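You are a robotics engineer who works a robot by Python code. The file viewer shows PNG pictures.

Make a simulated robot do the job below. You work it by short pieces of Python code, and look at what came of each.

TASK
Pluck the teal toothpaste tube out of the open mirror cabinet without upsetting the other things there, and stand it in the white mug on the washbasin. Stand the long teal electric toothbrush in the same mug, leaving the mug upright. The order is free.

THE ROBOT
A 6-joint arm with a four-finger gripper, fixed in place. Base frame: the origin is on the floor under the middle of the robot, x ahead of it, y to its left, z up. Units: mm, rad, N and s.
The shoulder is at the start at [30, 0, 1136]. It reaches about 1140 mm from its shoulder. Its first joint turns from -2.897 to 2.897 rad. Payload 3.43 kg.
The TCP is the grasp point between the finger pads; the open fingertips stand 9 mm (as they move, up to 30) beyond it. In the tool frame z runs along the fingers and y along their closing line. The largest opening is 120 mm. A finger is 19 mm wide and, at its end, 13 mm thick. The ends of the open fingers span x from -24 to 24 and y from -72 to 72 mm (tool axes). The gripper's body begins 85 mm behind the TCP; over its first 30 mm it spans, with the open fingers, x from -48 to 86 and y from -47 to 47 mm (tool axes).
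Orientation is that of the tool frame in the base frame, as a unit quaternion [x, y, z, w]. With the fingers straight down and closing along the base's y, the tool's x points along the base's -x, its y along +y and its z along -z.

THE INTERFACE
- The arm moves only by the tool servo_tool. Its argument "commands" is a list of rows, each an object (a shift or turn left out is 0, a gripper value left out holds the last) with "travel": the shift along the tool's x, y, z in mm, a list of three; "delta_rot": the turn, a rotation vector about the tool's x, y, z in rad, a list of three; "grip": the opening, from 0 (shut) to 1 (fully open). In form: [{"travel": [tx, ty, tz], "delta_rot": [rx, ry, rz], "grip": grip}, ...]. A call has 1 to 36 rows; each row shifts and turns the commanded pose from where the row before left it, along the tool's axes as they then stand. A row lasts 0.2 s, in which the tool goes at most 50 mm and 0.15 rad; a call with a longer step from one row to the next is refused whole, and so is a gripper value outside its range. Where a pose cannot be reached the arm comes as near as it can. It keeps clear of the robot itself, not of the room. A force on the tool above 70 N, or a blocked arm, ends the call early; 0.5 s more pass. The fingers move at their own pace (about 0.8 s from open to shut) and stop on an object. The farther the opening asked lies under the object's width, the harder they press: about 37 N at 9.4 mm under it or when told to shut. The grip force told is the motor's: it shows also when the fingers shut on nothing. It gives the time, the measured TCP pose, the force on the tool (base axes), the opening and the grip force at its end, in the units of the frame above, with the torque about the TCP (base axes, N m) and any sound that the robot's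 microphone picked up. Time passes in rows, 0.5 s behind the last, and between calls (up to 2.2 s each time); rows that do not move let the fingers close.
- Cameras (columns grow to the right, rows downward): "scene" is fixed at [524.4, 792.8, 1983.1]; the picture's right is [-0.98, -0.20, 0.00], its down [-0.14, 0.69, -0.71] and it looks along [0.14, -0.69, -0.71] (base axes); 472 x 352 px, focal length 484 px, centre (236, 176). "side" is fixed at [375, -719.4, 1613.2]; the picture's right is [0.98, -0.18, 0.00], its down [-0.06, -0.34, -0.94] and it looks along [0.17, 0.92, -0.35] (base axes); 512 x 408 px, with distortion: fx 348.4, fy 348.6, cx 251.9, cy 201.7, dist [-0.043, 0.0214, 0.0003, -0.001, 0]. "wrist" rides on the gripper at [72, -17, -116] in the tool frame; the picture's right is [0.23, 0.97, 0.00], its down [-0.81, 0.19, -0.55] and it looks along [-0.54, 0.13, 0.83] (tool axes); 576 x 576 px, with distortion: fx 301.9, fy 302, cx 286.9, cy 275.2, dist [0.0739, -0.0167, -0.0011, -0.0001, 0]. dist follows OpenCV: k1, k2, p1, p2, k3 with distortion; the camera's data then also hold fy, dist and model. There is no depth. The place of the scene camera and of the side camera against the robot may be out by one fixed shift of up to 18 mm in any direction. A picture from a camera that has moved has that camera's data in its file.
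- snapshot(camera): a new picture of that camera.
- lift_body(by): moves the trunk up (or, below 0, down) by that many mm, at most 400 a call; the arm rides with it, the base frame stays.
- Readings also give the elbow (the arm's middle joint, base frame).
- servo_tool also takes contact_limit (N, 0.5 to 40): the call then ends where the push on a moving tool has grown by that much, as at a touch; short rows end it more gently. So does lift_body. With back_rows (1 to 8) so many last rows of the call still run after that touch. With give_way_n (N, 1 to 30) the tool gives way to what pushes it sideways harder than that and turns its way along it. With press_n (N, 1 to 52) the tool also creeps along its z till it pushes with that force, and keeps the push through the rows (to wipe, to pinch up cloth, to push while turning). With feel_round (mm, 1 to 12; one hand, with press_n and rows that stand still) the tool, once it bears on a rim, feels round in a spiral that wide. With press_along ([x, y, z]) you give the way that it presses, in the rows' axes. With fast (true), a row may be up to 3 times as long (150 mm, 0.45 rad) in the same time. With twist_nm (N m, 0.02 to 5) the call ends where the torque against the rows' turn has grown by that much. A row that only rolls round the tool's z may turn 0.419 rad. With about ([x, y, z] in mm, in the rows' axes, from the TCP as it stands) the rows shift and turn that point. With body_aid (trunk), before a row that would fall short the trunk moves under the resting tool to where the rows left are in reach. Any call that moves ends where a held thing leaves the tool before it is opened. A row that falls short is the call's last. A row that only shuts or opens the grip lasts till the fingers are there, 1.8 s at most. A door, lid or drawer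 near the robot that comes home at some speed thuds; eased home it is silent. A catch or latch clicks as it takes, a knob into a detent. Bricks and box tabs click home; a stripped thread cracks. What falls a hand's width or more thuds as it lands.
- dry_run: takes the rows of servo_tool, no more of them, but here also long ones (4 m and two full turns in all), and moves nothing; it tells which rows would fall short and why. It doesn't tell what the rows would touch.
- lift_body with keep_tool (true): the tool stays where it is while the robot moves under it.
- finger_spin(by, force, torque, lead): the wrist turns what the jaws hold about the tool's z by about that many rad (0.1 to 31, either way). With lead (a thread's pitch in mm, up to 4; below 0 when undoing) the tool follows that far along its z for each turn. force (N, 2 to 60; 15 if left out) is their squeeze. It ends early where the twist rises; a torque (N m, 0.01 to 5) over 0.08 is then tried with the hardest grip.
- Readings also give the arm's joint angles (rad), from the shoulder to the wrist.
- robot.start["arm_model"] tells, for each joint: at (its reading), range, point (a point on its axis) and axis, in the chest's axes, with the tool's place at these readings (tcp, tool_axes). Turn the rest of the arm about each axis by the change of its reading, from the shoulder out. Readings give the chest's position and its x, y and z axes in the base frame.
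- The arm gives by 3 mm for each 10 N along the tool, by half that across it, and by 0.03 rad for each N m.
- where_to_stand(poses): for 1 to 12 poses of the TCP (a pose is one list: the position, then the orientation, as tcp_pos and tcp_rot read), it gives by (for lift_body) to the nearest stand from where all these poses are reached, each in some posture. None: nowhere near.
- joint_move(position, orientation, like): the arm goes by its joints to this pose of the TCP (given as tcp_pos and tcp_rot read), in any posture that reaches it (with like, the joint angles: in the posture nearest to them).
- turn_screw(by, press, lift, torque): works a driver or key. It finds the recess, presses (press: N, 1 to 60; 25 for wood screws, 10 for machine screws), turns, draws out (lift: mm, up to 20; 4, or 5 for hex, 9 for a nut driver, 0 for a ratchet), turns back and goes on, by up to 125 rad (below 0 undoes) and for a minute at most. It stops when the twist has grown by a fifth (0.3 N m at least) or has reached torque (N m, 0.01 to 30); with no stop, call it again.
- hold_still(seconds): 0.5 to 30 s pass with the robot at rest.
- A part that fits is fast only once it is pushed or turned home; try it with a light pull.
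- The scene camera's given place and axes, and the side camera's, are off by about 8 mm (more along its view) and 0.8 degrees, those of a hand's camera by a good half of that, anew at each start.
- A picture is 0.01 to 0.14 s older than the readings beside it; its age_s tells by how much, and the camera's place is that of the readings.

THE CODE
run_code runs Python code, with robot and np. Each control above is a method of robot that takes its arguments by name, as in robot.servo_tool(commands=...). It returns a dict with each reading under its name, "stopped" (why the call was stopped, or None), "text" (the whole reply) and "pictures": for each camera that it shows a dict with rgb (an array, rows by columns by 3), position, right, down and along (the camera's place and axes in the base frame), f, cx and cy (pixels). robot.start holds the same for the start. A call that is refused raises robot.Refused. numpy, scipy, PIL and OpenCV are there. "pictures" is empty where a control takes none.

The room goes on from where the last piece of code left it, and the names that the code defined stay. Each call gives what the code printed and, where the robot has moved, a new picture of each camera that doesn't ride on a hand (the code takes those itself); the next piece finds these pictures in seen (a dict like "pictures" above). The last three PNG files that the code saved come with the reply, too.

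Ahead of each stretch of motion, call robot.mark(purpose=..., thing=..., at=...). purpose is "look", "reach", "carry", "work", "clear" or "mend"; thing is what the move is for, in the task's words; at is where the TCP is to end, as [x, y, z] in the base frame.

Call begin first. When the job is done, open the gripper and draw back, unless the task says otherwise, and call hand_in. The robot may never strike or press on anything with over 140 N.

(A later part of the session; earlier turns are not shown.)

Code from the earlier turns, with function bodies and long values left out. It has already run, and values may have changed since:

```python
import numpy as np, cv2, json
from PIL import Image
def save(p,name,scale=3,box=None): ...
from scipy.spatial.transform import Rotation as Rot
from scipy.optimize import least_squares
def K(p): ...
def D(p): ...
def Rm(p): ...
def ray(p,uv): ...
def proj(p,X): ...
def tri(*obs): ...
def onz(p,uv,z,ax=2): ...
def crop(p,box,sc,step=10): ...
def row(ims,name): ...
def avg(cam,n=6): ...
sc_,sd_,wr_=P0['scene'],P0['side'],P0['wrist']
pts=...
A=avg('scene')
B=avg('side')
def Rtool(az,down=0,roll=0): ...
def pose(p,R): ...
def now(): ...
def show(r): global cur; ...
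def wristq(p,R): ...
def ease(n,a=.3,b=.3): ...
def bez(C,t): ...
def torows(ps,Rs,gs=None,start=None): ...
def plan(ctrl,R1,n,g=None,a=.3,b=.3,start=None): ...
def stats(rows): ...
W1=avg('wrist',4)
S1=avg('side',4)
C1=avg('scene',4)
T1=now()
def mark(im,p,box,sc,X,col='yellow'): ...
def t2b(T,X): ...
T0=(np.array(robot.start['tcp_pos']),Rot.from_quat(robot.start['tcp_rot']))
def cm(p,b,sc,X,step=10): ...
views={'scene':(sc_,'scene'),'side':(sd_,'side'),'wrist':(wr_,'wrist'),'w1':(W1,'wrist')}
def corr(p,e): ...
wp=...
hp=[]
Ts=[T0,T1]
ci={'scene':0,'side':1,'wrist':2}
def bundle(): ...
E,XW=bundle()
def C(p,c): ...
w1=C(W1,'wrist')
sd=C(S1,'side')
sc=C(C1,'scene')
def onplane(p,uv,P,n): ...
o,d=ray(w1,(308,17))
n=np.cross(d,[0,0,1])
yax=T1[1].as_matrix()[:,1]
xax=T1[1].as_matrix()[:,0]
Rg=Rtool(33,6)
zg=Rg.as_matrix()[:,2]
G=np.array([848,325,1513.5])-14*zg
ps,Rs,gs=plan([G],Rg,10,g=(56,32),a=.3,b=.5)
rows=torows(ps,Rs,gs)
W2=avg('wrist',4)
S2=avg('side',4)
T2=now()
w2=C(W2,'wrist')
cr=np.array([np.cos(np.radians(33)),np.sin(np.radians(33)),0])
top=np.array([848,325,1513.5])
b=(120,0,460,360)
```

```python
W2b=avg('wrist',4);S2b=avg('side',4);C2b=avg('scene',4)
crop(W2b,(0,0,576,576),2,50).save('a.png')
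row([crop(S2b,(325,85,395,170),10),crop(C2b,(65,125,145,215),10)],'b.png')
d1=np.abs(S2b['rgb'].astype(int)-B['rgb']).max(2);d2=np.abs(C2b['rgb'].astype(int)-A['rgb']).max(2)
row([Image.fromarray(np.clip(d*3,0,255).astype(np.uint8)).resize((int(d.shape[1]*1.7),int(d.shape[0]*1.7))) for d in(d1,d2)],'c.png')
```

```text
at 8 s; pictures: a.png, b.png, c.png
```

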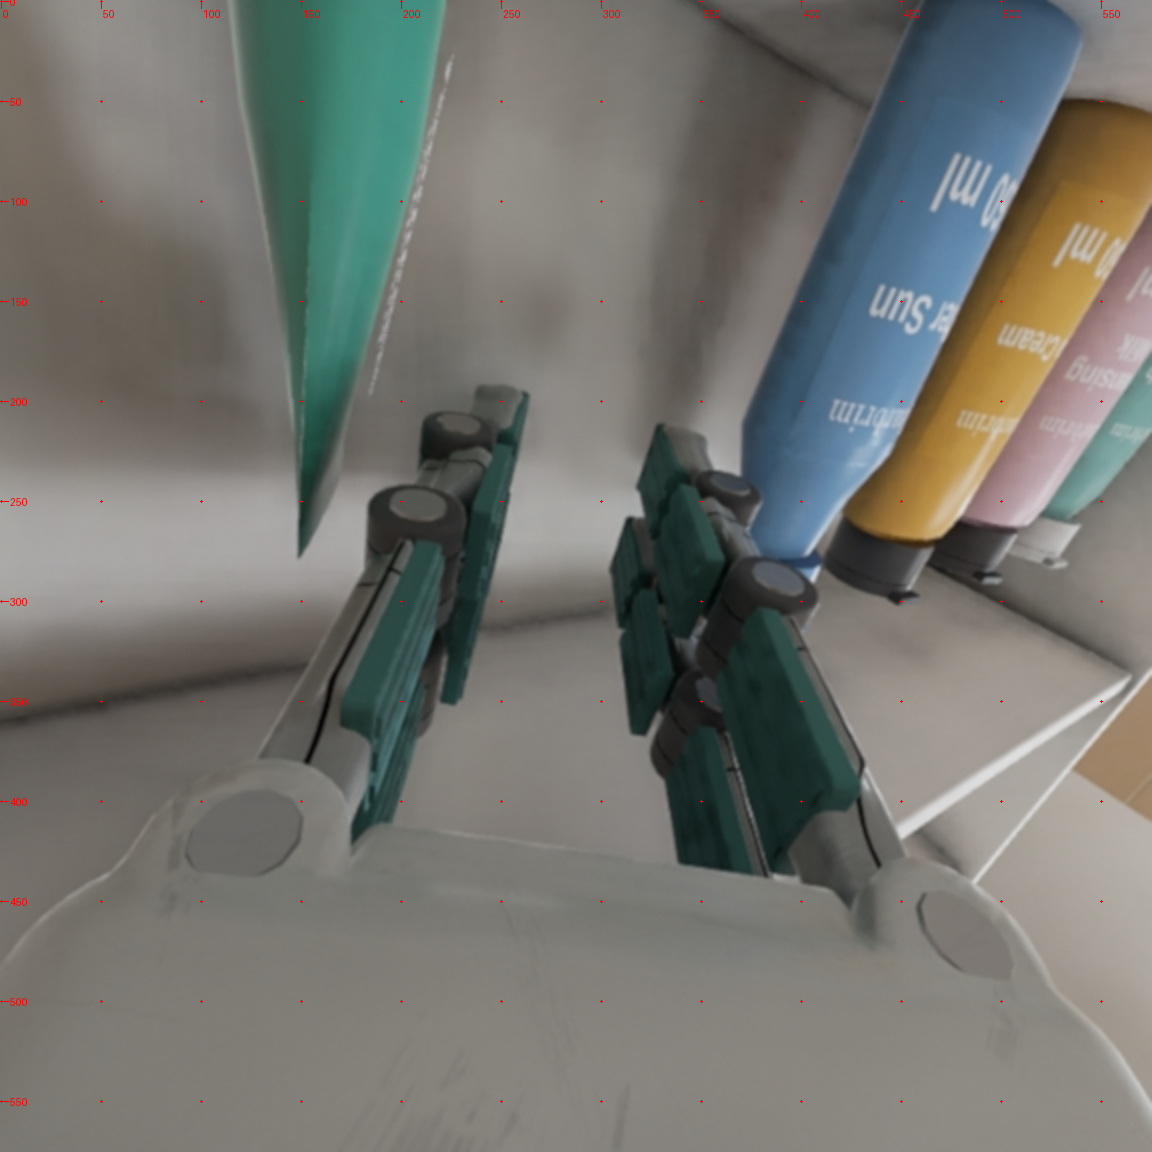

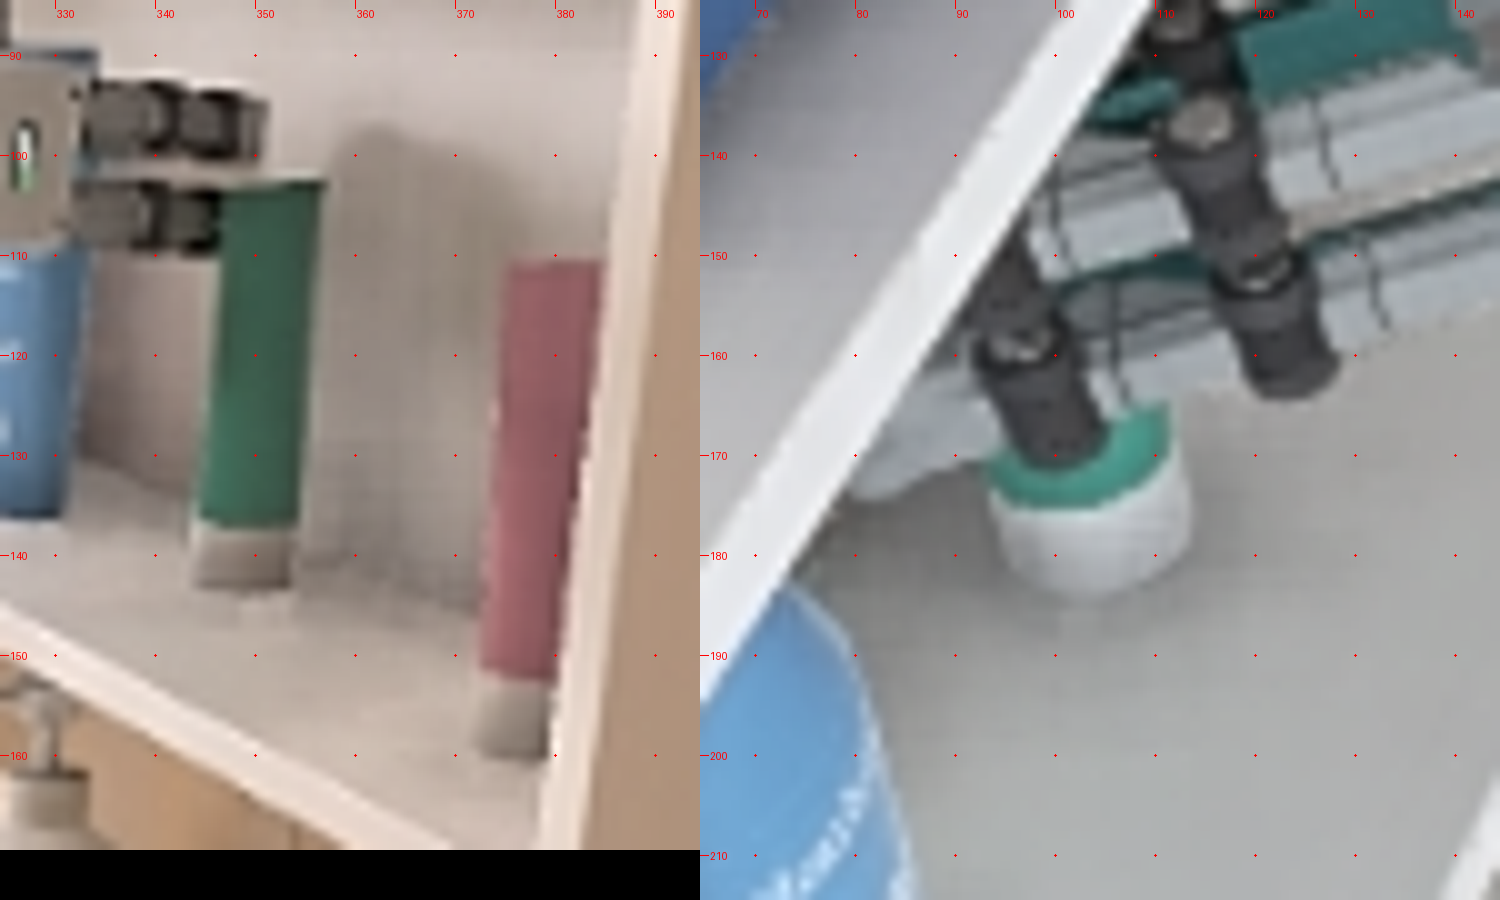

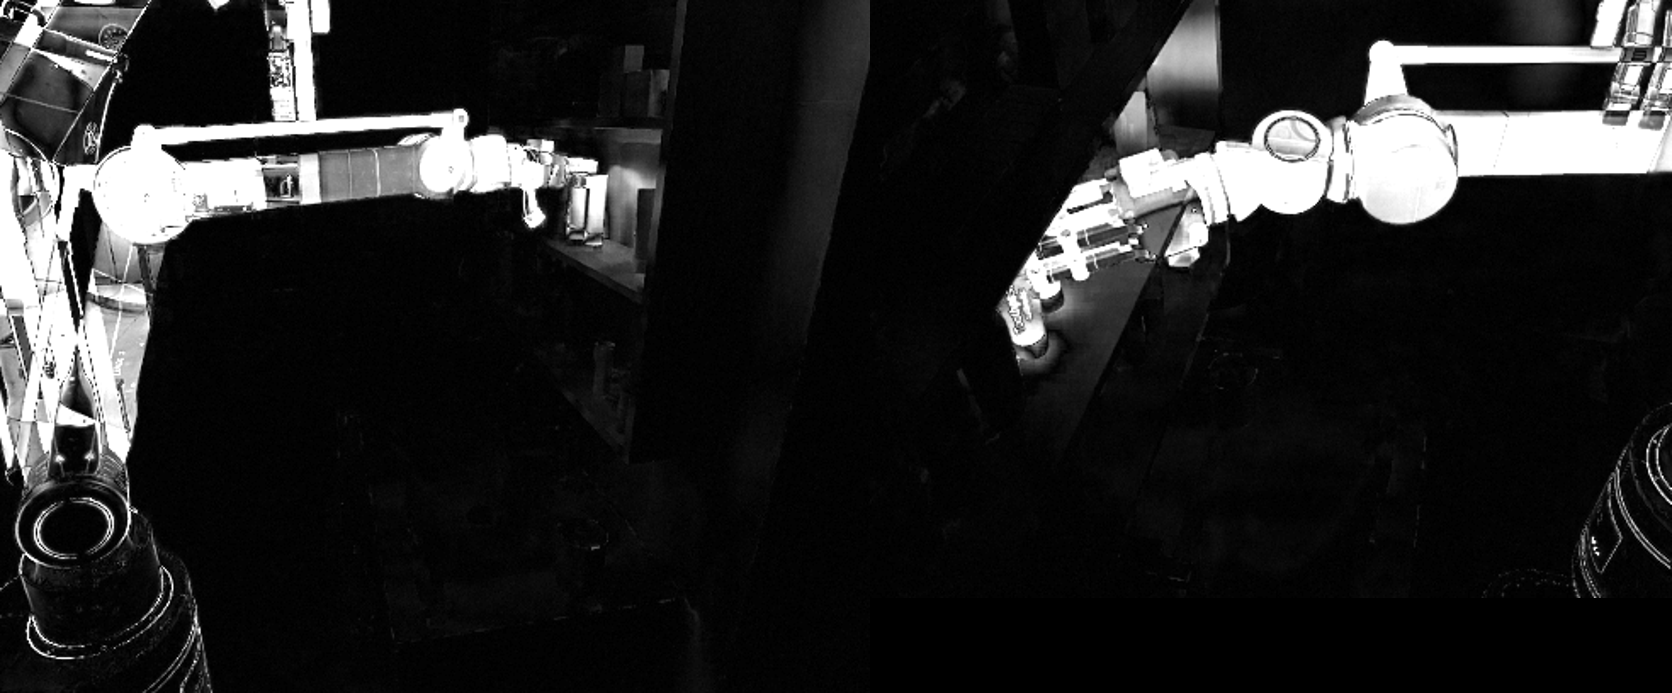

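```python
views['w2']=(W2b,'wrist')
wp.pop('mid_r')
wp['up_l']['w2']=(564.5,337.5)
wp['t2_near']=dict(w2=(149,278.5),side=(346.6,103.2))
wp['t2_far']=dict(w2=(171,236),side=(357,102.4))
wp['t2_cap']=dict(side=(349.1,136.4),scene=(102.3,168.3))
wp['ylip']=dict(w2=(450.5,299),w1=(390.5,210.5))
E,XW=bundle()
w2=C(W2b,'wrist');sd=C(S1,'side');sc=C(C1,'scene')
zt=XW['t2_near'][2]
a_,b_=onz(w2,(149,278.5),zt),onz(w2,(171,236),zt);print(a_,b_,(a_+b_)/2,np.linalg.norm(a_-b_),np.degrees(np.arctan2(*(b_-a_)[1::-1])))
print(onz(sc,(102.3,168.3),1413.5),onz(sc,(92.6,195.5),1413.5))
for uv in [(114,2),(221.5,2),(149,278.5),(171,236)]:
    o,d=ray(w2,uv);print(uv,o.round(1),np.degrees(np.arctan2(d[1],d[0])).round(2))
print(T2[1].inv().apply(np.array([a_,b_])-T2[0]))
```

```text
res greenbot_top side [ 1.3 -0.4]
 res hand wrist 0 [-1.6  0.5]
 res hand wrist 0 [-1.4  0.4]
 res hand w1 1 [ 2.2 -0.2]
 res hand w1 1 [2.1 0.8]
 res hand w1 1 [ 1.7 -0.6]
 res hand w1 1 [ 1.3 -0.9]
 res hand side 1 [-1.7 -0.4]
 res hand side 1 [-1.9 -0.4]
[[ 3.7   2.6   4.9  -0.06  0.16  0.43]
 [ 2.2   7.5   0.1   0.5  -0.11 -0.18]
 [-0.8  -1.4  -3.9  -0.2   0.05  0.19]] [61.  29.6  9.5 29.2]
corner [440.9 -73.7 886.4]
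mugtop [755.  -11.1 989.9]
neck [501.5 105.4 905.7]
butt [502.4 -38.9 901. ]
tip [501.6 179.9 904.2]
drain [675.  311.4 804.5]
over [769.8 312.  849.2]
backcorner [909.2 -71.8 887.1]
cab_bl [ 770.4  -82.  1160.4]
greenbot_top [ 792.8  -21.  1265.7]
pill [ 806.6  251.5 1630.7]
pill2 [ 805.7  432.8 1630.6]
tp_near [ 827.   312.4 1512.8]
tp_cap [ 851.7  327.1 1413.6]
up_l [ 773.6  670.6 1593.7]
up_lb [ 894.4  662.  1589.1]
bluecap [ 837.1  399.3 1544.6]
t2_near [ 837.5  257.7 1512.6]
t2_far [ 878.   276.6 1514.8]
t2_cap [ 860.2  267.8 1415.4]
ylip [ 820.8  468.5 1543.6]
[ 837.50091634  257.71011398 1512.64636917] [ 873.19575569  275.14287295 1512.64636917] [ 855.34833602  266.42649346 1512.64636917] 39.724333115513616 26.03010486202299
[ 861.8938872   265.55177479 1413.5       ] [ 851.91976971  327.08057564 1413.5       ]
(114, 2) [ 740.3  233.8 1453.4] 9.29
(221.5, 2) [ 740.3  233.8 1453.4] 22.26
(149, 278.5) [ 740.3  233.8 1453.4] 13.82
(171, 236) [ 740.3  233.8 1453.4] 17.28
[[  7.32108928 -51.33758817 -31.22283496]
 [  3.2419913  -56.10423275   8.00295631]]
at 8 s; pictures: none, as the robot has not moved
```

```python
Rg=Rtool(27.5,6);zg=Rg.as_matrix()[:,2]
top=np.array([858.5,267.3,1513.0]);G=top-14*zg
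pre=G-54*zg
ctrl=[t2b(T2,[0,0,-60]),t2b(T2,[0,2,-100]),t2b(T2,[0,-30,-88]),pre]
ps,Rs,gs=plan(ctrl,Rg,9,a=.25,b=.3)
for p in ps:print(T2[1].inv().apply(p-T2[0]).round(0))
rows=torows(ps,Rs,gs);stats(rows)
dr=robot.dry_run(commands=rows+[{'travel':[0,0,18]}]*3)['text'];print(dr)
assert 'every row' in dr
robot.mark(purpose='mend',thing='teal toothpaste tube',at=pre.tolist())
show(robot.servo_tool(commands=rows));print(pre)
W3=avg('wrist',3);S3=avg('side',3);T3=now()
def viewtube(W,S,T):
    w2=C(W,'wrist');cr=np.array([np.cos(np.radians(25)),np.sin(np.radians(25)),0]);X=[top,top-23*cr,top+23*cr,top-[0,0,60],top-[0,0,100]]
    b=(120,0,460,360);mark(cm(w2,b,3,X,20),w2,b,3,t2b(T,[[0,0,14],[24,0,14],[24,0,28],[24,0,-10]]),'cyan').save('a.png')
    cm(C(S,'side'),(290,65,375,150),12,X).save('b.png')
viewtube(W3,S3,T3)
```

```text
[  0.   0. -11.]
[  0.  -0. -36.]
[  0.  -2. -59.]
[  0.  -7. -75.]
[  1. -15. -83.]
[  1. -25. -85.]
[  2. -37. -82.]
[  4. -45. -78.]
[  5. -48. -76.]
9 rows; max 24.8 0.013
every row is in reach
time: 9.6
tcp_pos: [798.4, 236.6, 1520.2]
tcp_rot: [-0.18, 0.721, 0.161, 0.649]
force: [0.0, -0.3, 0.3]
moment: [-0.01, 0.02, 0.02]
finger_gap: 32.2
gripper_force: 0.1
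joint angles: [-0.216, 0.195, 0.0, 1.56, 1.203, 0.291, -1.218]
elbow: [107.2, 18.9, 1543.0]
joints allow a turn about the tool's z of: [4.189, -1.745]
trunk travel left (down, up): [-123.0, 417.0]
chest position: [2.4, 1.0, 1134.6]
chest axes: [[1.0, 0.0, -0.0029], [0.0, 1.0, -0.0011], [0.0029, 0.0011, 1.0]]
[ 798.51368474  236.07310079 1520.1079355 ]
at 10 s; pictures: scene, side, a.png, b.png
```

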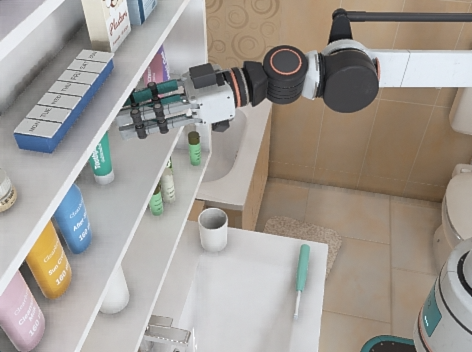

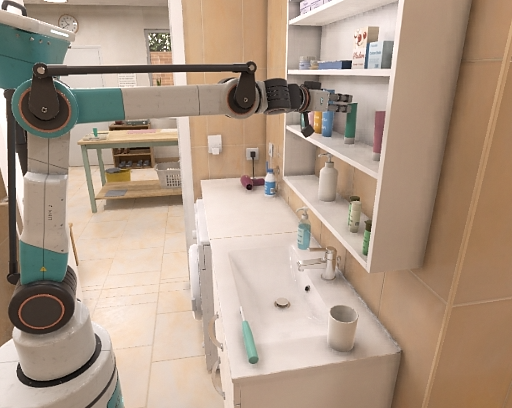

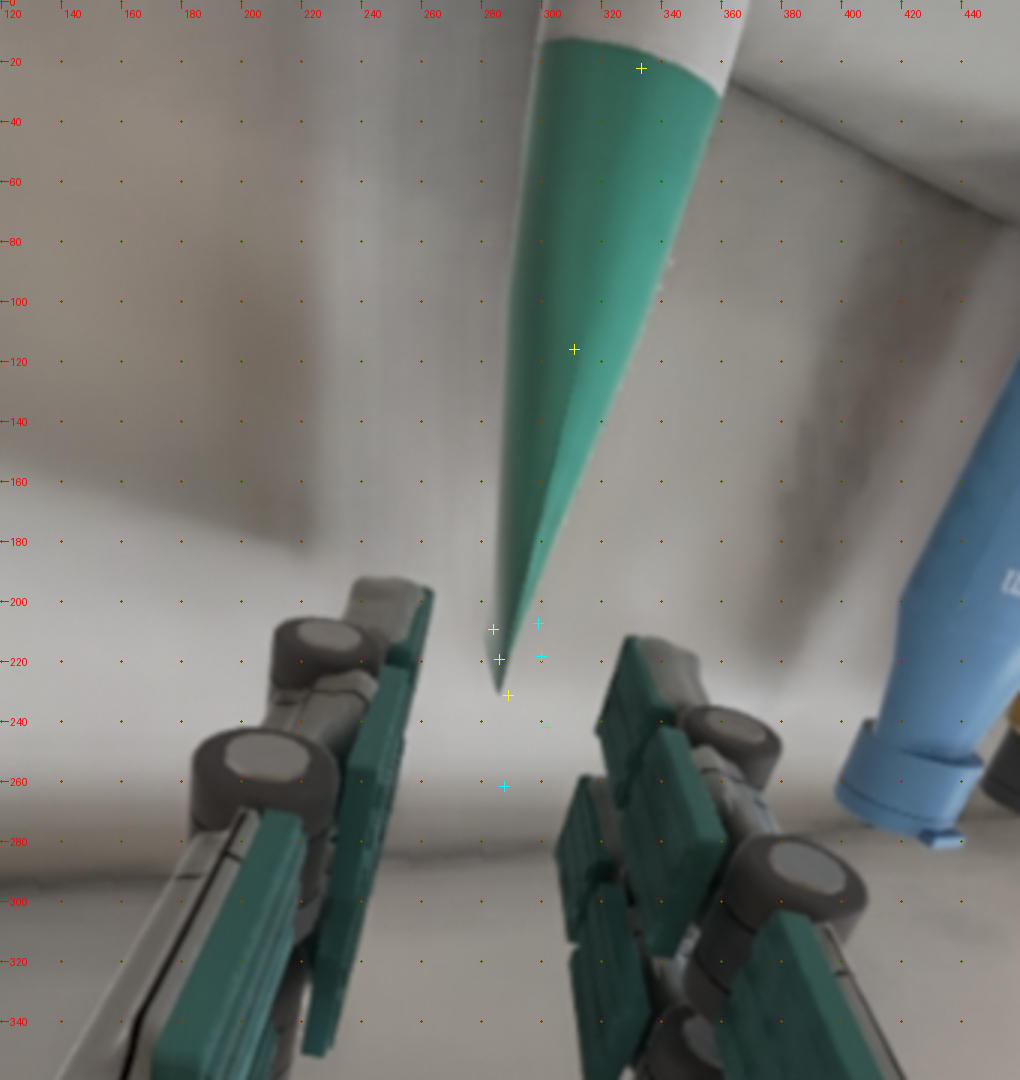

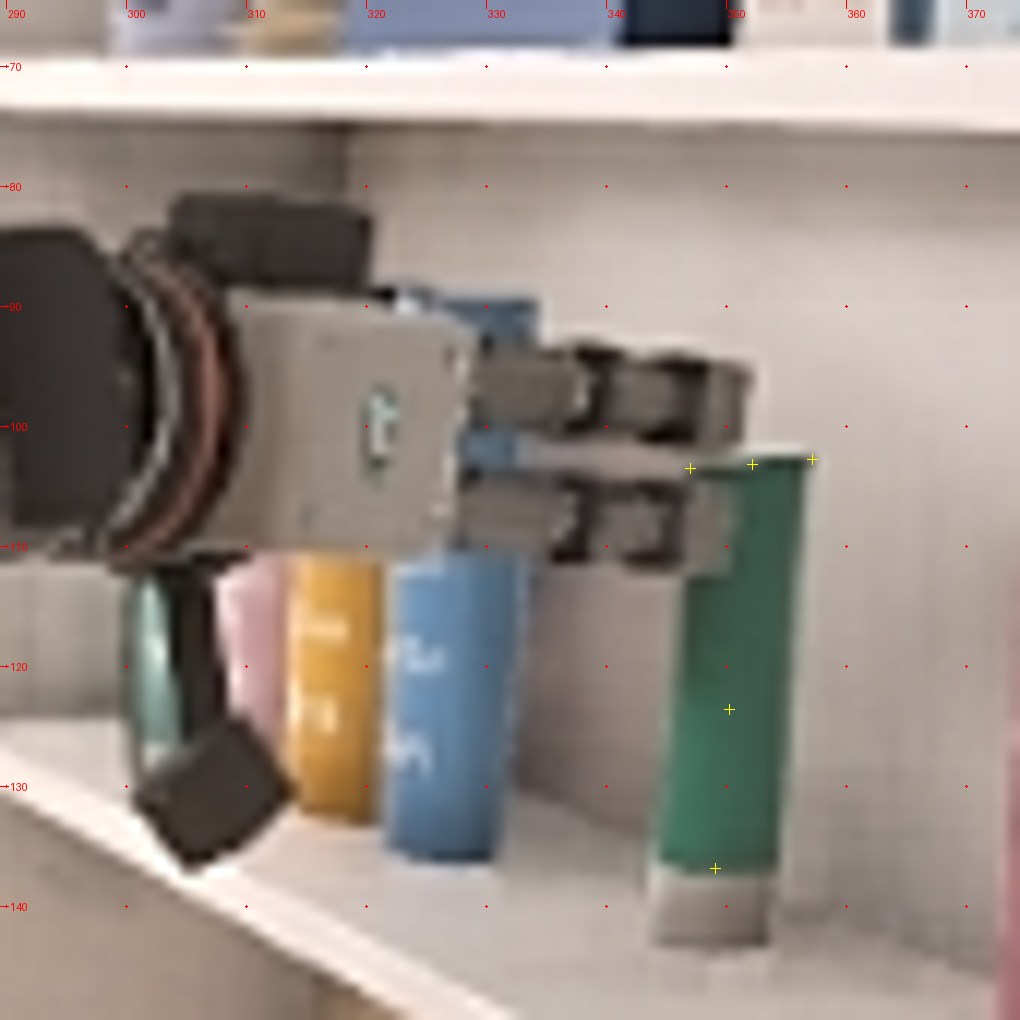

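```python
top=np.array([858.8,266.3,1513.0]);G=top-14*zg
ps,Rs,gs=plan([G],Rg,4,a=.3,b=.5)
robot.mark(purpose='reach',thing='teal toothpaste tube',at=G.tolist())
show(robot.servo_tool(commands=torows(ps,Rs,gs)));print(G)
W4=avg('wrist',2);S4=avg('side',2);T4=now();viewtube(W4,S4,T4)
```

```text
time: 10.9
tcp_pos: [847.9, 258.9, 1514.5]
tcp_rot: [-0.175, 0.723, 0.161, 0.649]
force: [0.6, -0.8, -0.1]
moment: [-0.03, 0.01, 0.02]
finger_gap: 32.2
gripper_force: 0.0
joint angles: [-0.237, 0.321, 0.0, 1.541, 1.168, 0.264, -1.175]
elbow: [159.3, 27.7, 1534.5]
joints allow a turn about the tool's z of: [4.189, -1.745]
trunk travel left (down, up): [-123.0, 417.0]
chest position: [2.5, 1.2, 1134.7]
chest axes: [[1.0, 0.0, -0.003], [0.0, 1.0, -0.0014], [0.003, 0.0014, 1.0]]
[ 846.44987627  259.87093252 1514.46339849]
at 11 s; pictures: scene, side, a.png, b.png
```

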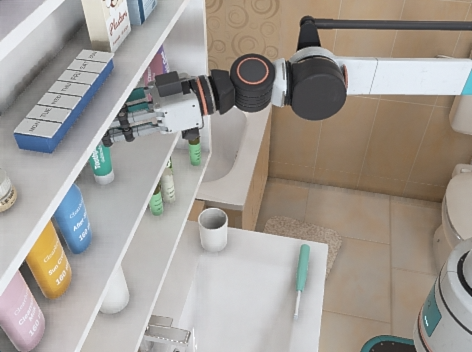

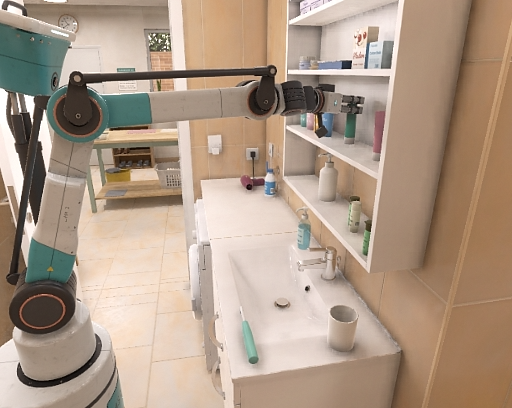

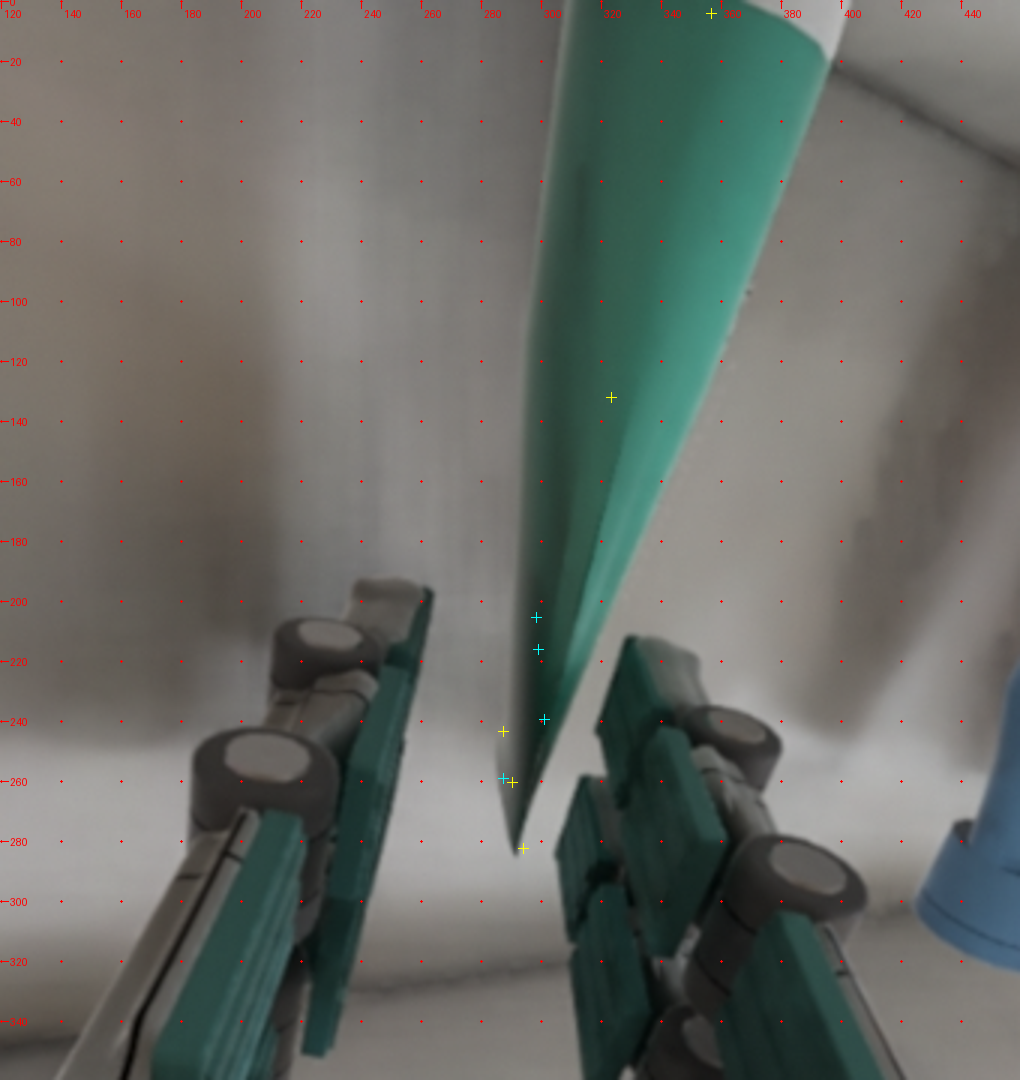

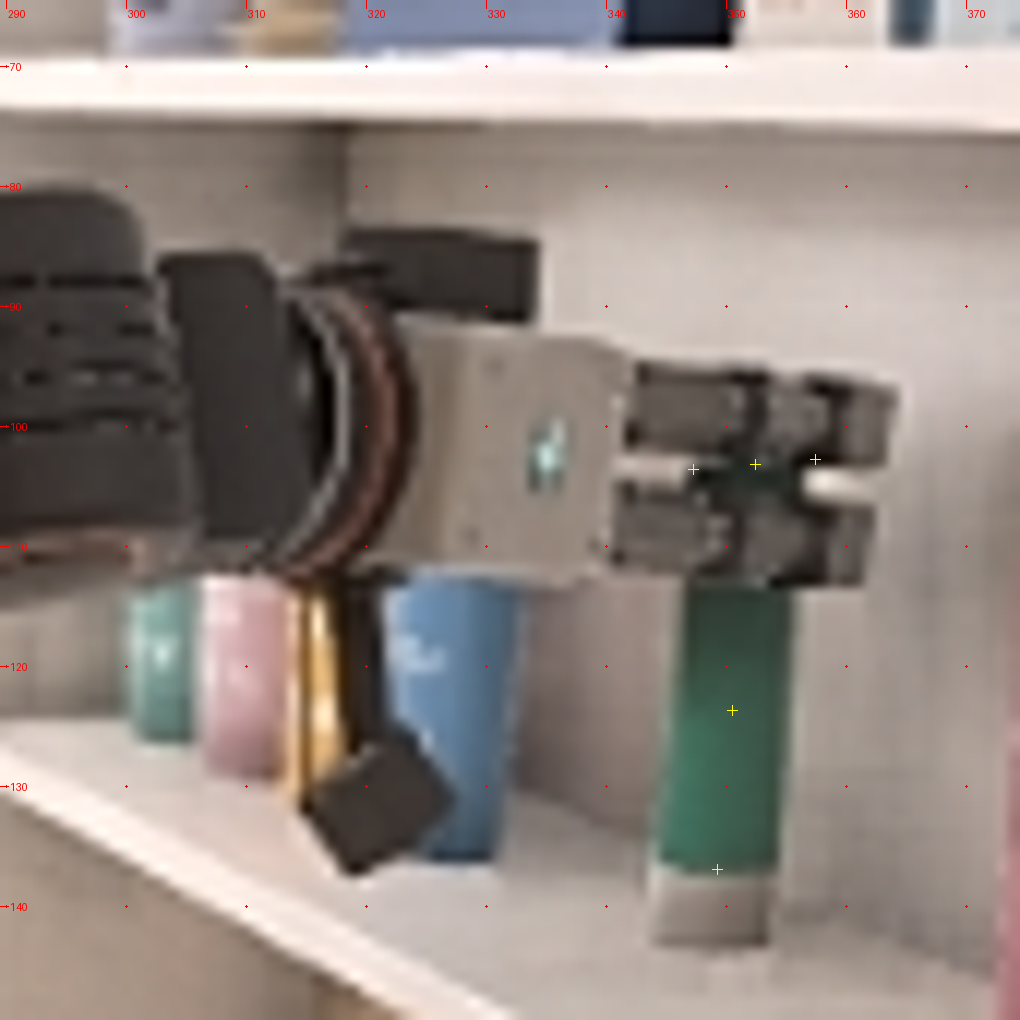

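```python
show(robot.servo_tool(commands=[{'grip':0.0}]))
W5=avg('wrist',2);S5=avg('side',2);T5=now();viewtube(W5,S5,T5)
```

```text
time: 11.6
tcp_pos: [847.1, 259.0, 1512.8]
tcp_rot: [-0.172, 0.723, 0.158, 0.651]
force: [0.2, -0.2, 0.1]
mean force: [0.09, -0.15, -0.15]
moment: [-0.01, 0.0, 0.04]
finger_gap: 12.1
gripper_force: 37.3
joint angles: [-0.239, 0.321, 0.0, 1.543, 1.168, 0.255, -1.175]
elbow: [159.3, 27.7, 1534.5]
joints allow a turn about the tool's z of: [4.189, -1.745]
trunk travel left (down, up): [-123.0, 417.0]
chest position: [2.6, 1.2, 1134.6]
chest axes: [[1.0, 0.0, -0.0031], [0.0, 1.0, -0.0013], [0.0031, 0.0013, 1.0]]
at 12 s; pictures: scene, side, a.png, b.png
```

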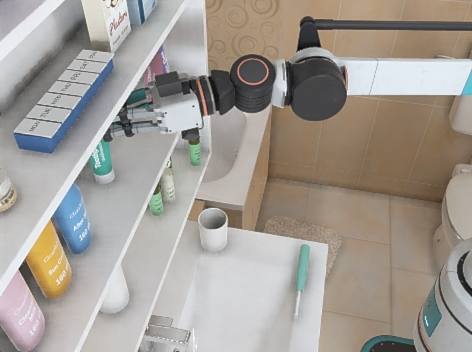

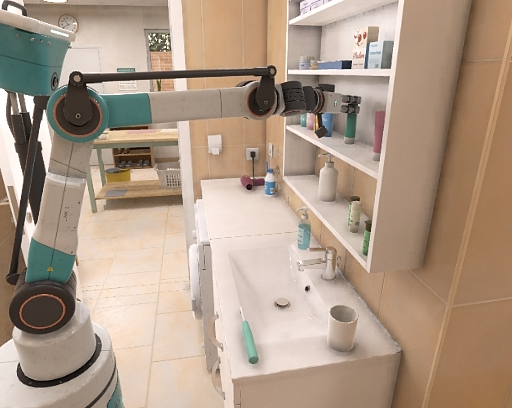

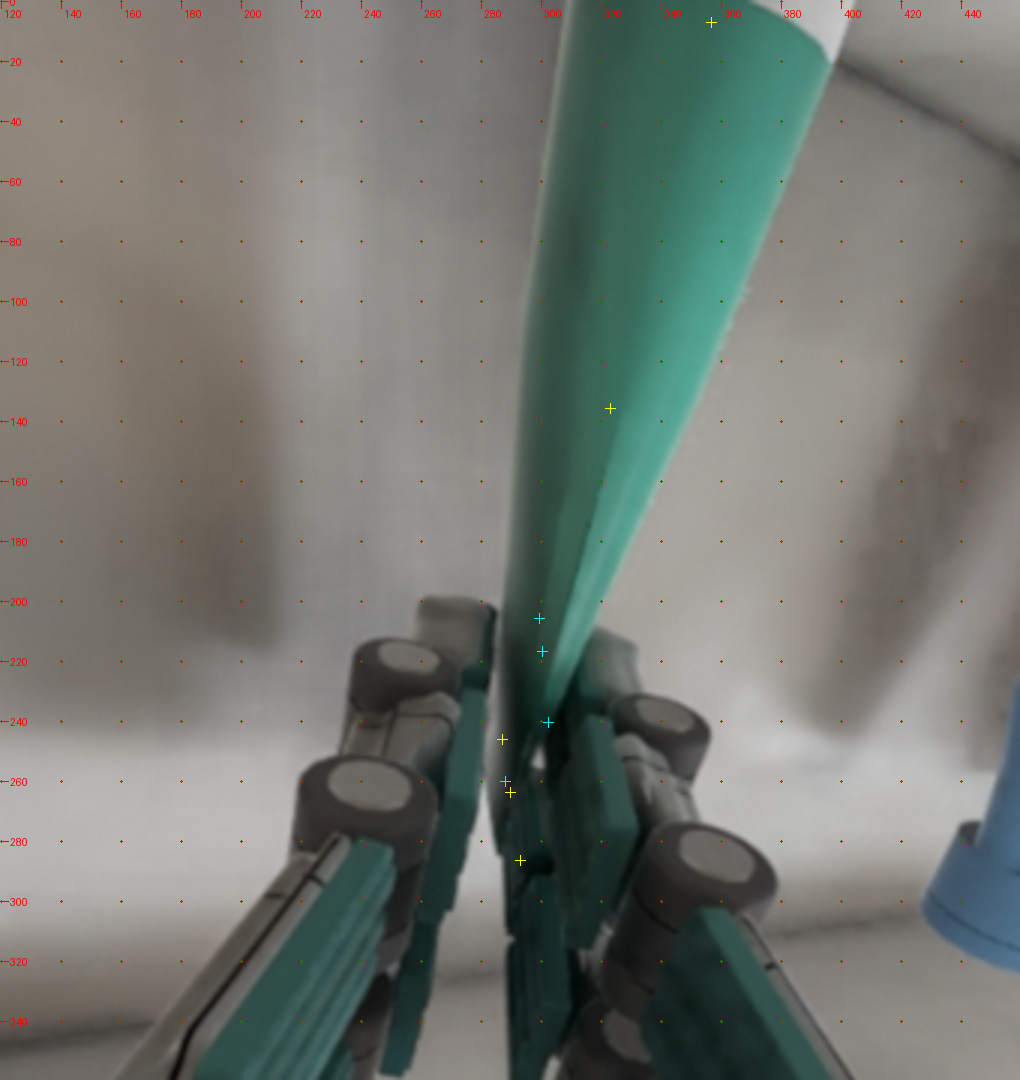

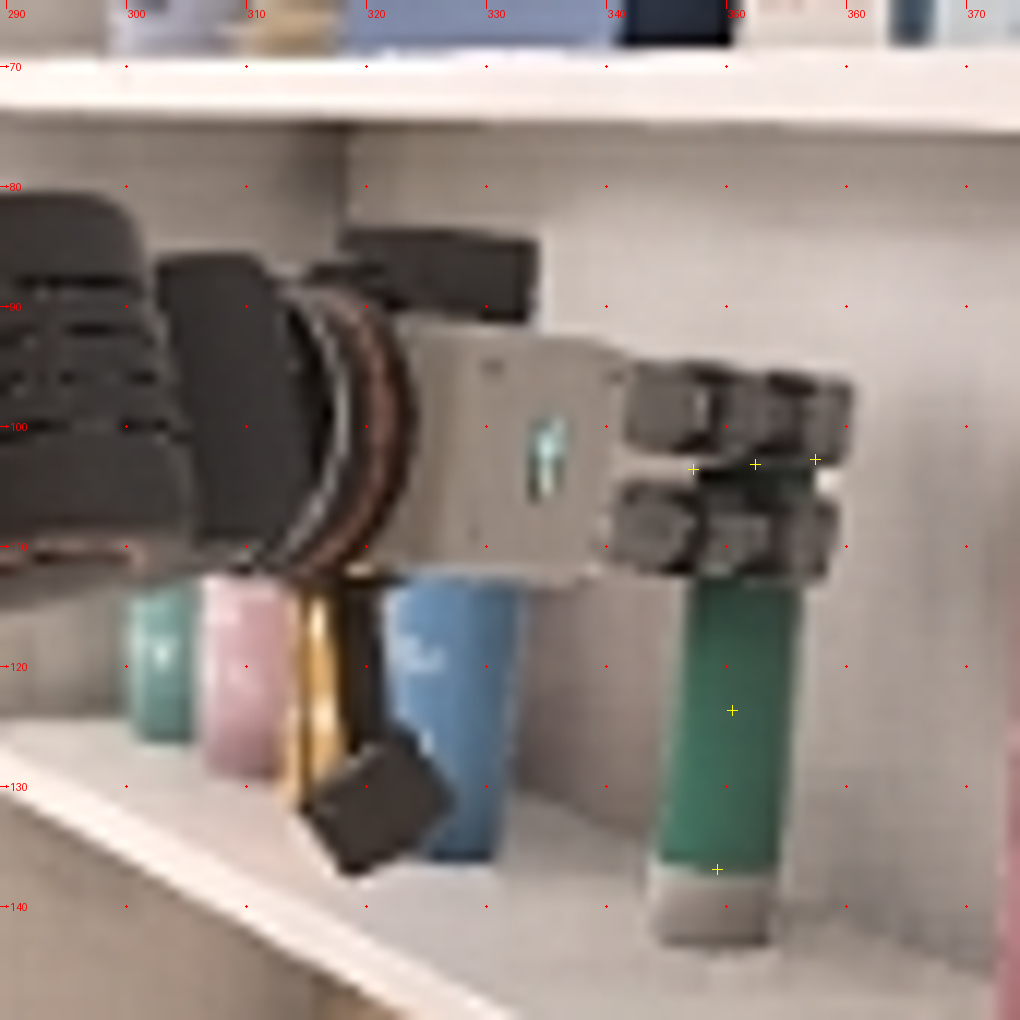

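```python
h=np.array([np.cos(np.radians(27.5)),np.sin(np.radians(27.5)),0]);p0=now()[0]
ps,Rs,gs=plan([p0+[0,0,9],p0+[0,0,9]-15*h,p0+[0,0,11]-55*h],Rg,6,a=.3,b=.3)
robot.mark(purpose='carry',thing='teal toothpaste tube',at=ps[-1].tolist())
show(robot.servo_tool(commands=torows(ps,Rs,gs)))
W6=avg('wrist',2);S6=avg('side',2);T6=now()
row([crop(W5,(200,0,440,320),3,20),crop(W6,(200,0,440,320),3,20)],'a.png')
```

```text
time: 13.4
tcp_pos: [797.4, 232.9, 1526.1]
tcp_rot: [-0.177, 0.722, 0.162, 0.649]
force: [-0.5, -0.4, -0.5]
moment: [0.01, 0.0, -0.01]
finger_gap: 12.1
gripper_force: 37.4
joint angles: [-0.213, 0.187, 0.0, 1.55, 1.208, 0.288, -1.216]
elbow: [107.7, 17.1, 1545.1]
joints allow a turn about the tool's z of: [4.189, -1.745]
trunk travel left (down, up): [-123.0, 417.0]
chest position: [2.3, 1.1, 1134.6]
chest axes: [[1.0, 0.0, -0.0028], [0.0, 1.0, -0.0012], [0.0028, 0.0012, 1.0]]
at 13 s; pictures: scene, side, a.png
```

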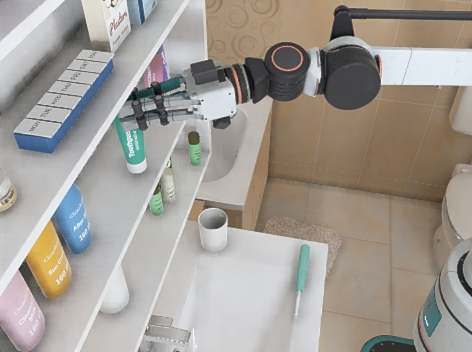

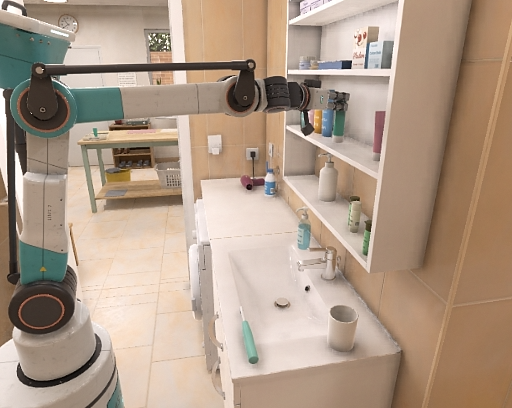

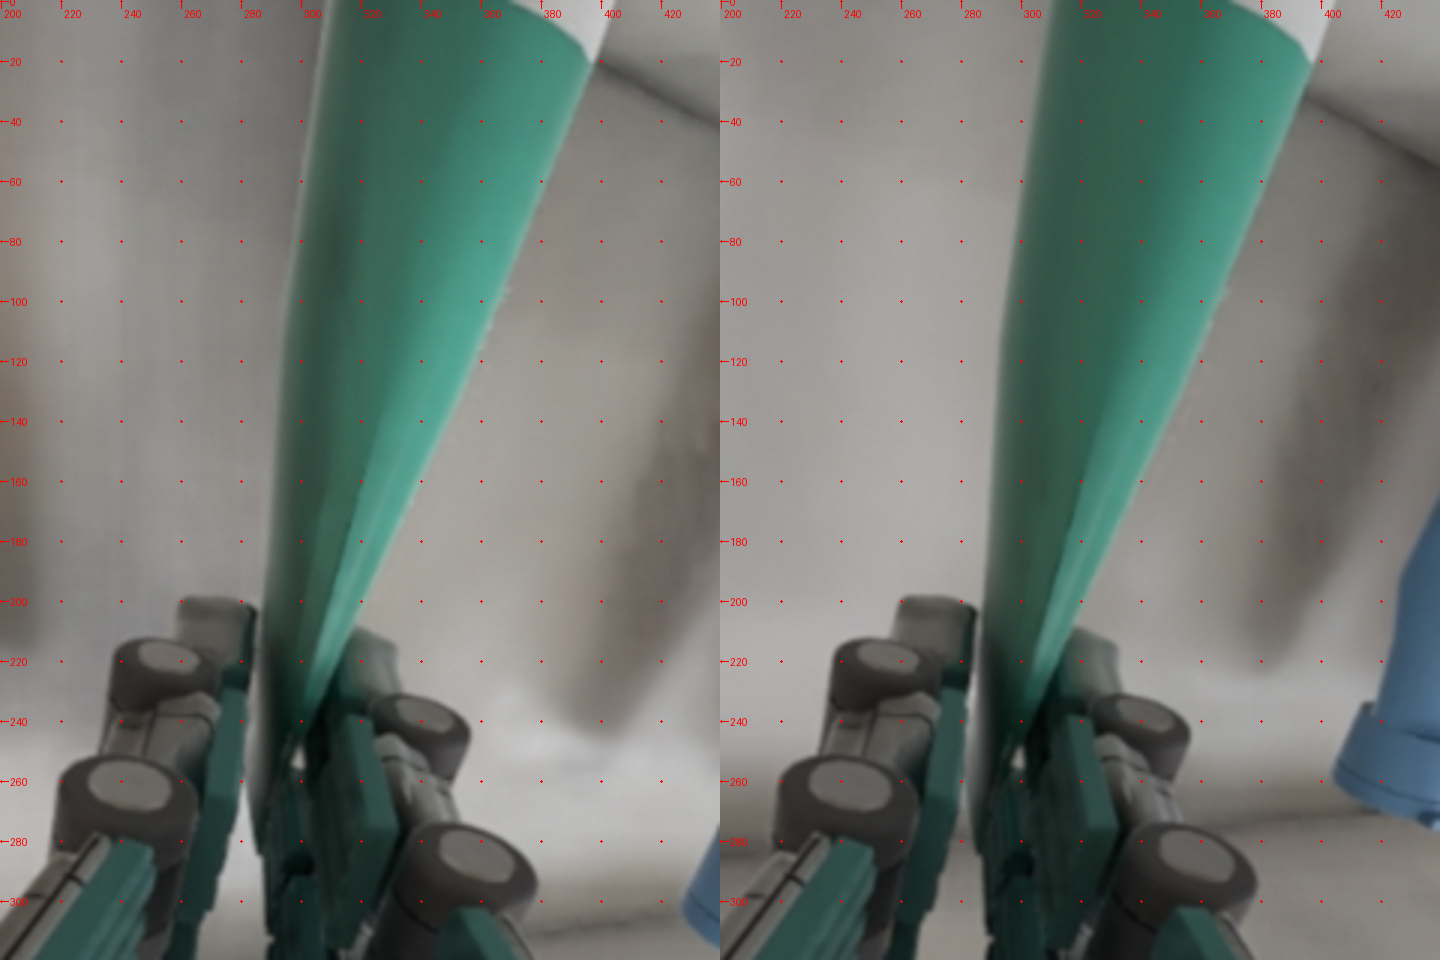

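```python
tg=[(np.array([847,337,1520])-165*Rtool(32,3).as_matrix()[:,2],Rtool(32,3)),(np.array([836.32,317.42,1514.96]),Rtool(33,6)),(np.array([798.51,236.07,1520.11]),Rg),(G,Rg),(ps[-1],Rg)]
cmd=T0
for M,Tg,N in zip([T0,T1,T2,T3,T5],tg,[T1,T2,T3,T4,T6]):
    cmd=(cmd[0]+cmd[1].apply(M[1].inv().apply(Tg[0]-M[0])),cmd[1]*M[1].inv()*Tg[1])
    print('vs cmd',(N[0]-cmd[0]).round(1),(cmd[1].inv()*N[1]).as_rotvec().round(3),'vs target',(N[0]-Tg[0]).round(1),(Tg[1].inv()*N[1]).as_rotvec().round(3))
bot_t=T5[1].inv().apply(np.array([859.5,266.3,1393])-T5[0]);top_t=T5[1].inv().apply(np.array([859.3,265.5,1513])-T5[0]);print(bot_t,top_t)
Rp=Rtool(20,6)
hov=np.array([750,4,1006])-Rp.apply(bot_t);p0=now()[0]
ctrl=[p0-80*h+[0,0,4],p0-150*h+[0,0,15],np.array([650,150,1500]),np.array([680,40,1130]),np.array([690,0,1115]),hov]
ps,Rs,gs=plan(ctrl,Rp,22,a=.2,b=.25)
for p,R in zip(ps,Rs):print(p.round(0),'cap',(p+R.apply(bot_t)).round(0),'tip',(p+R.apply([-24,-19,28])).round(0),*wristq(p,R))
rows=torows(ps,Rs,gs);stats(rows)
print(robot.dry_run(commands=rows+[{'travel':[28,0,3]}]*4)['text'])
```

```text
vs cmd [-1.7 -0.8  2.1] [0.003 0.002 0.004] vs target [-1.7 -0.8  2.1] [0.003 0.002 0.004]
vs cmd [-1.6 -0.4  3.3] [0.004 0.001 0.003] vs target [-0.   0.7  1.6] [ 0.002 -0.001 -0.002]
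vs cmd [-2.   0.2  3.4] [-0.004  0.002  0.   ] vs target [-0.1  0.5  0.1] [-0.008  0.001 -0.002]
vs cmd [-0.7 -0.5  3.3] [-0.005  0.004  0.006] vs target [ 1.5 -1.   0. ] [-0.001  0.002  0.006]
vs cmd [-2.5 -0.9  4. ] [-0.001  0.002  0.009] vs target [-0.9 -0.7  2.3] [-0.005  0.001  0.004]
[117.67447731   0.3342259   26.67762512] [-1.62741684  0.25449186 13.72649804]
[ 793.  231. 1526.] cap [ 805.  238. 1407.] tip [ 829.  228. 1547.] [ 579.  118. 1552.] [-0.21  1.2   0.29 -1.21]
[ 782.  225. 1527.] cap [ 794.  232. 1407.] tip [ 818.  222. 1548.] [ 567.  113. 1553.] [-0.21  1.2   0.29 -1.21]
[ 765.  216. 1528.] cap [ 777.  223. 1408.] tip [ 801.  213. 1549.] [ 550.  105. 1554.] [-0.2   1.2   0.29 -1.21]
[ 746.  205. 1528.] cap [ 758.  212. 1408.] tip [ 781.  202. 1549.] [ 530.   96. 1553.] [-0.19  1.2   0.3  -1.21]
[ 727.  194. 1524.] cap [ 740.  201. 1404.] tip [ 763.  191. 1545.] [ 511.   87. 1550.] [-0.18  1.21  0.3  -1.22]
[ 712.  183. 1516.] cap [ 724.  190. 1396.] tip [ 747.  179. 1537.] [ 494.   77. 1541.] [-0.17  1.21  0.31 -1.23]
[ 699.  171. 1501.] cap [ 711.  178. 1382.] tip [ 734.  167. 1522.] [ 481.   67. 1527.] [-0.15  1.22  0.31 -1.24]
[ 689.  159. 1480.] cap [ 701.  165. 1360.] tip [ 724.  154. 1501.] [ 470.   56. 1506.] [-0.13  1.24  0.33 -1.25]
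[ 681.  145. 1451.] cap [ 694.  151. 1332.] tip [ 717.  140. 1472.] [ 462.   44. 1477.] [-0.1   1.25  0.34 -1.27]
[ 677.  130. 1416.] cap [ 689.  136. 1296.] tip [ 712.  125. 1437.] [ 456.   30. 1442.] [-0.07  1.27  0.37 -1.29]
[ 675.  113. 1376.] cap [ 688.  119. 1256.] tip [ 710.  108. 1397.] [ 454.   16. 1401.] [-0.04  1.29  0.39 -1.31]
[ 675.   96. 1332.] cap [ 688.  102. 1212.] tip [ 710.   91. 1352.] [ 453.    0. 1357.] [-0.    1.31  0.42 -1.33]
[ 677.   78. 1286.] cap [ 690.   84. 1166.] tip [ 713.   73. 1307.] [ 455.  -16. 1312.] [ 0.04  1.33  0.45 -1.35]
[ 681.   61. 1242.] cap [ 694.   67. 1122.] tip [ 717.   55. 1263.] [ 458.  -32. 1268.] [ 0.07  1.34  0.48 -1.36]
[ 687.   44. 1202.] cap [ 700.   50. 1083.] tip [ 722.   38. 1223.] [ 463.  -47. 1228.] [ 0.11  1.35  0.5  -1.38]
[ 694.   29. 1169.] cap [ 707.   35. 1049.] tip [ 729.   23. 1190.] [ 469.  -60. 1195.] [ 0.14  1.36  0.52 -1.39]
[ 702.   16. 1145.] cap [ 715.   22. 1025.] tip [ 737.   10. 1166.] [ 477.  -71. 1170.] [ 0.16  1.37  0.54 -1.39]
[ 711.    7. 1130.] cap [ 724.   13. 1010.] tip [ 746.    0. 1151.] [ 485.  -79. 1156.] [ 0.17  1.37  0.54 -1.4 ]
[ 720.    2. 1125.] cap [ 734.    7. 1005.] tip [ 756.   -5. 1146.] [ 494.  -83. 1150.] [ 0.18  1.37  0.54 -1.4 ]
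[ 729.   -0. 1124.] cap [ 742.    5. 1005.] tip [ 764.   -8. 1145.] [ 502.  -84. 1150.] [ 0.18  1.37  0.54 -1.39]
[ 735.   -1. 1125.] cap [ 748.    4. 1006.] tip [ 770.   -9. 1146.] [ 508.  -84. 1151.] [ 0.17  1.36  0.53 -1.39]
[ 737.   -1. 1126.] cap [ 750.    4. 1006.] tip [ 772.   -9. 1147.] [ 510.  -84. 1151.] [ 0.17  1.36  0.53 -1.39]
22 rows; max 48.8 0.007
would fall short: row 26 (row 26: joint 3 at its end (1 is at the shoulder); short by 7.0 mm and 0.0 rad; the last pose is in reach with the trunk moved by -50.0 mm; with body_aid the robot looks for a place from which the rows are in reach)
at 13 s; pictures: scene, side
```

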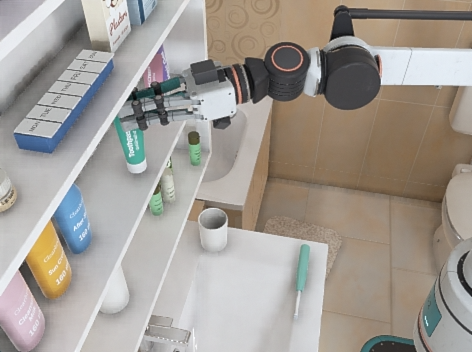

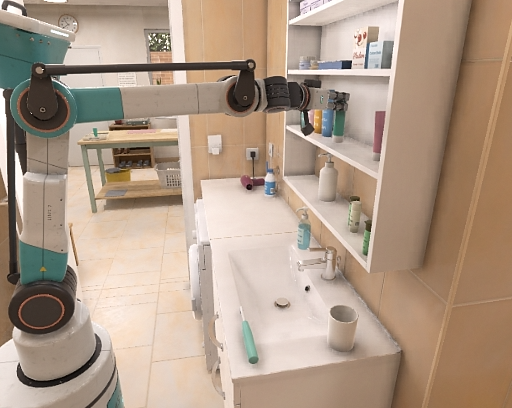

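```python
robot.mark(purpose='carry',thing='teal toothpaste tube',at=hov.tolist())
show(robot.servo_tool(commands=rows));print(hov)
W7=avg('wrist',2);S7=avg('side',4);C7=avg('scene',4);T7=now()
def circ(c,r,n=16): return [np.array(c)+[r*np.cos(a),r*np.sin(a),0] for a in np.arange(n)*2*np.pi/n]
mug=XW['mugtop'].copy()
X=circ(mug,37)+circ(t2b(T7,bot_t),15.5,8)
cm(C(S7,'side'),(305,255,385,360),11,X).save('a.png')
cm(C(C7,'scene'),(175,160,260,260),11,X).save('b.png')
crop(W7,(0,0,576,400),2,50).save('c.png')
```

```text
time: 18.9
tcp_pos: [741.4, -2.5, 1125.2]
tcp_rot: [-0.128, 0.731, 0.114, 0.66]
force: [0.4, -0.1, 0.0]
moment: [-0.01, 0.01, -0.03]
finger_gap: 12.1
gripper_force: 37.0
joint angles: [0.175, 0.536, 0.0, 2.672, 1.374, 0.529, -1.403]
elbow: [238.4, -39.2, 1492.9]
joints allow a turn about the tool's z of: [4.363, -1.571]
trunk travel left (down, up): [-123.0, 417.0]
chest position: [3.2, -1.1, 1134.7]
chest axes: [[1.0, 0.0, -0.003], [0.0, 1.0, -0.0003], [0.003, 0.0003, 1.0]]
[ 736.74140533   -1.18140959 1125.81841537]
at 19 s; pictures: scene, side, a.png, b.png, c.png
```

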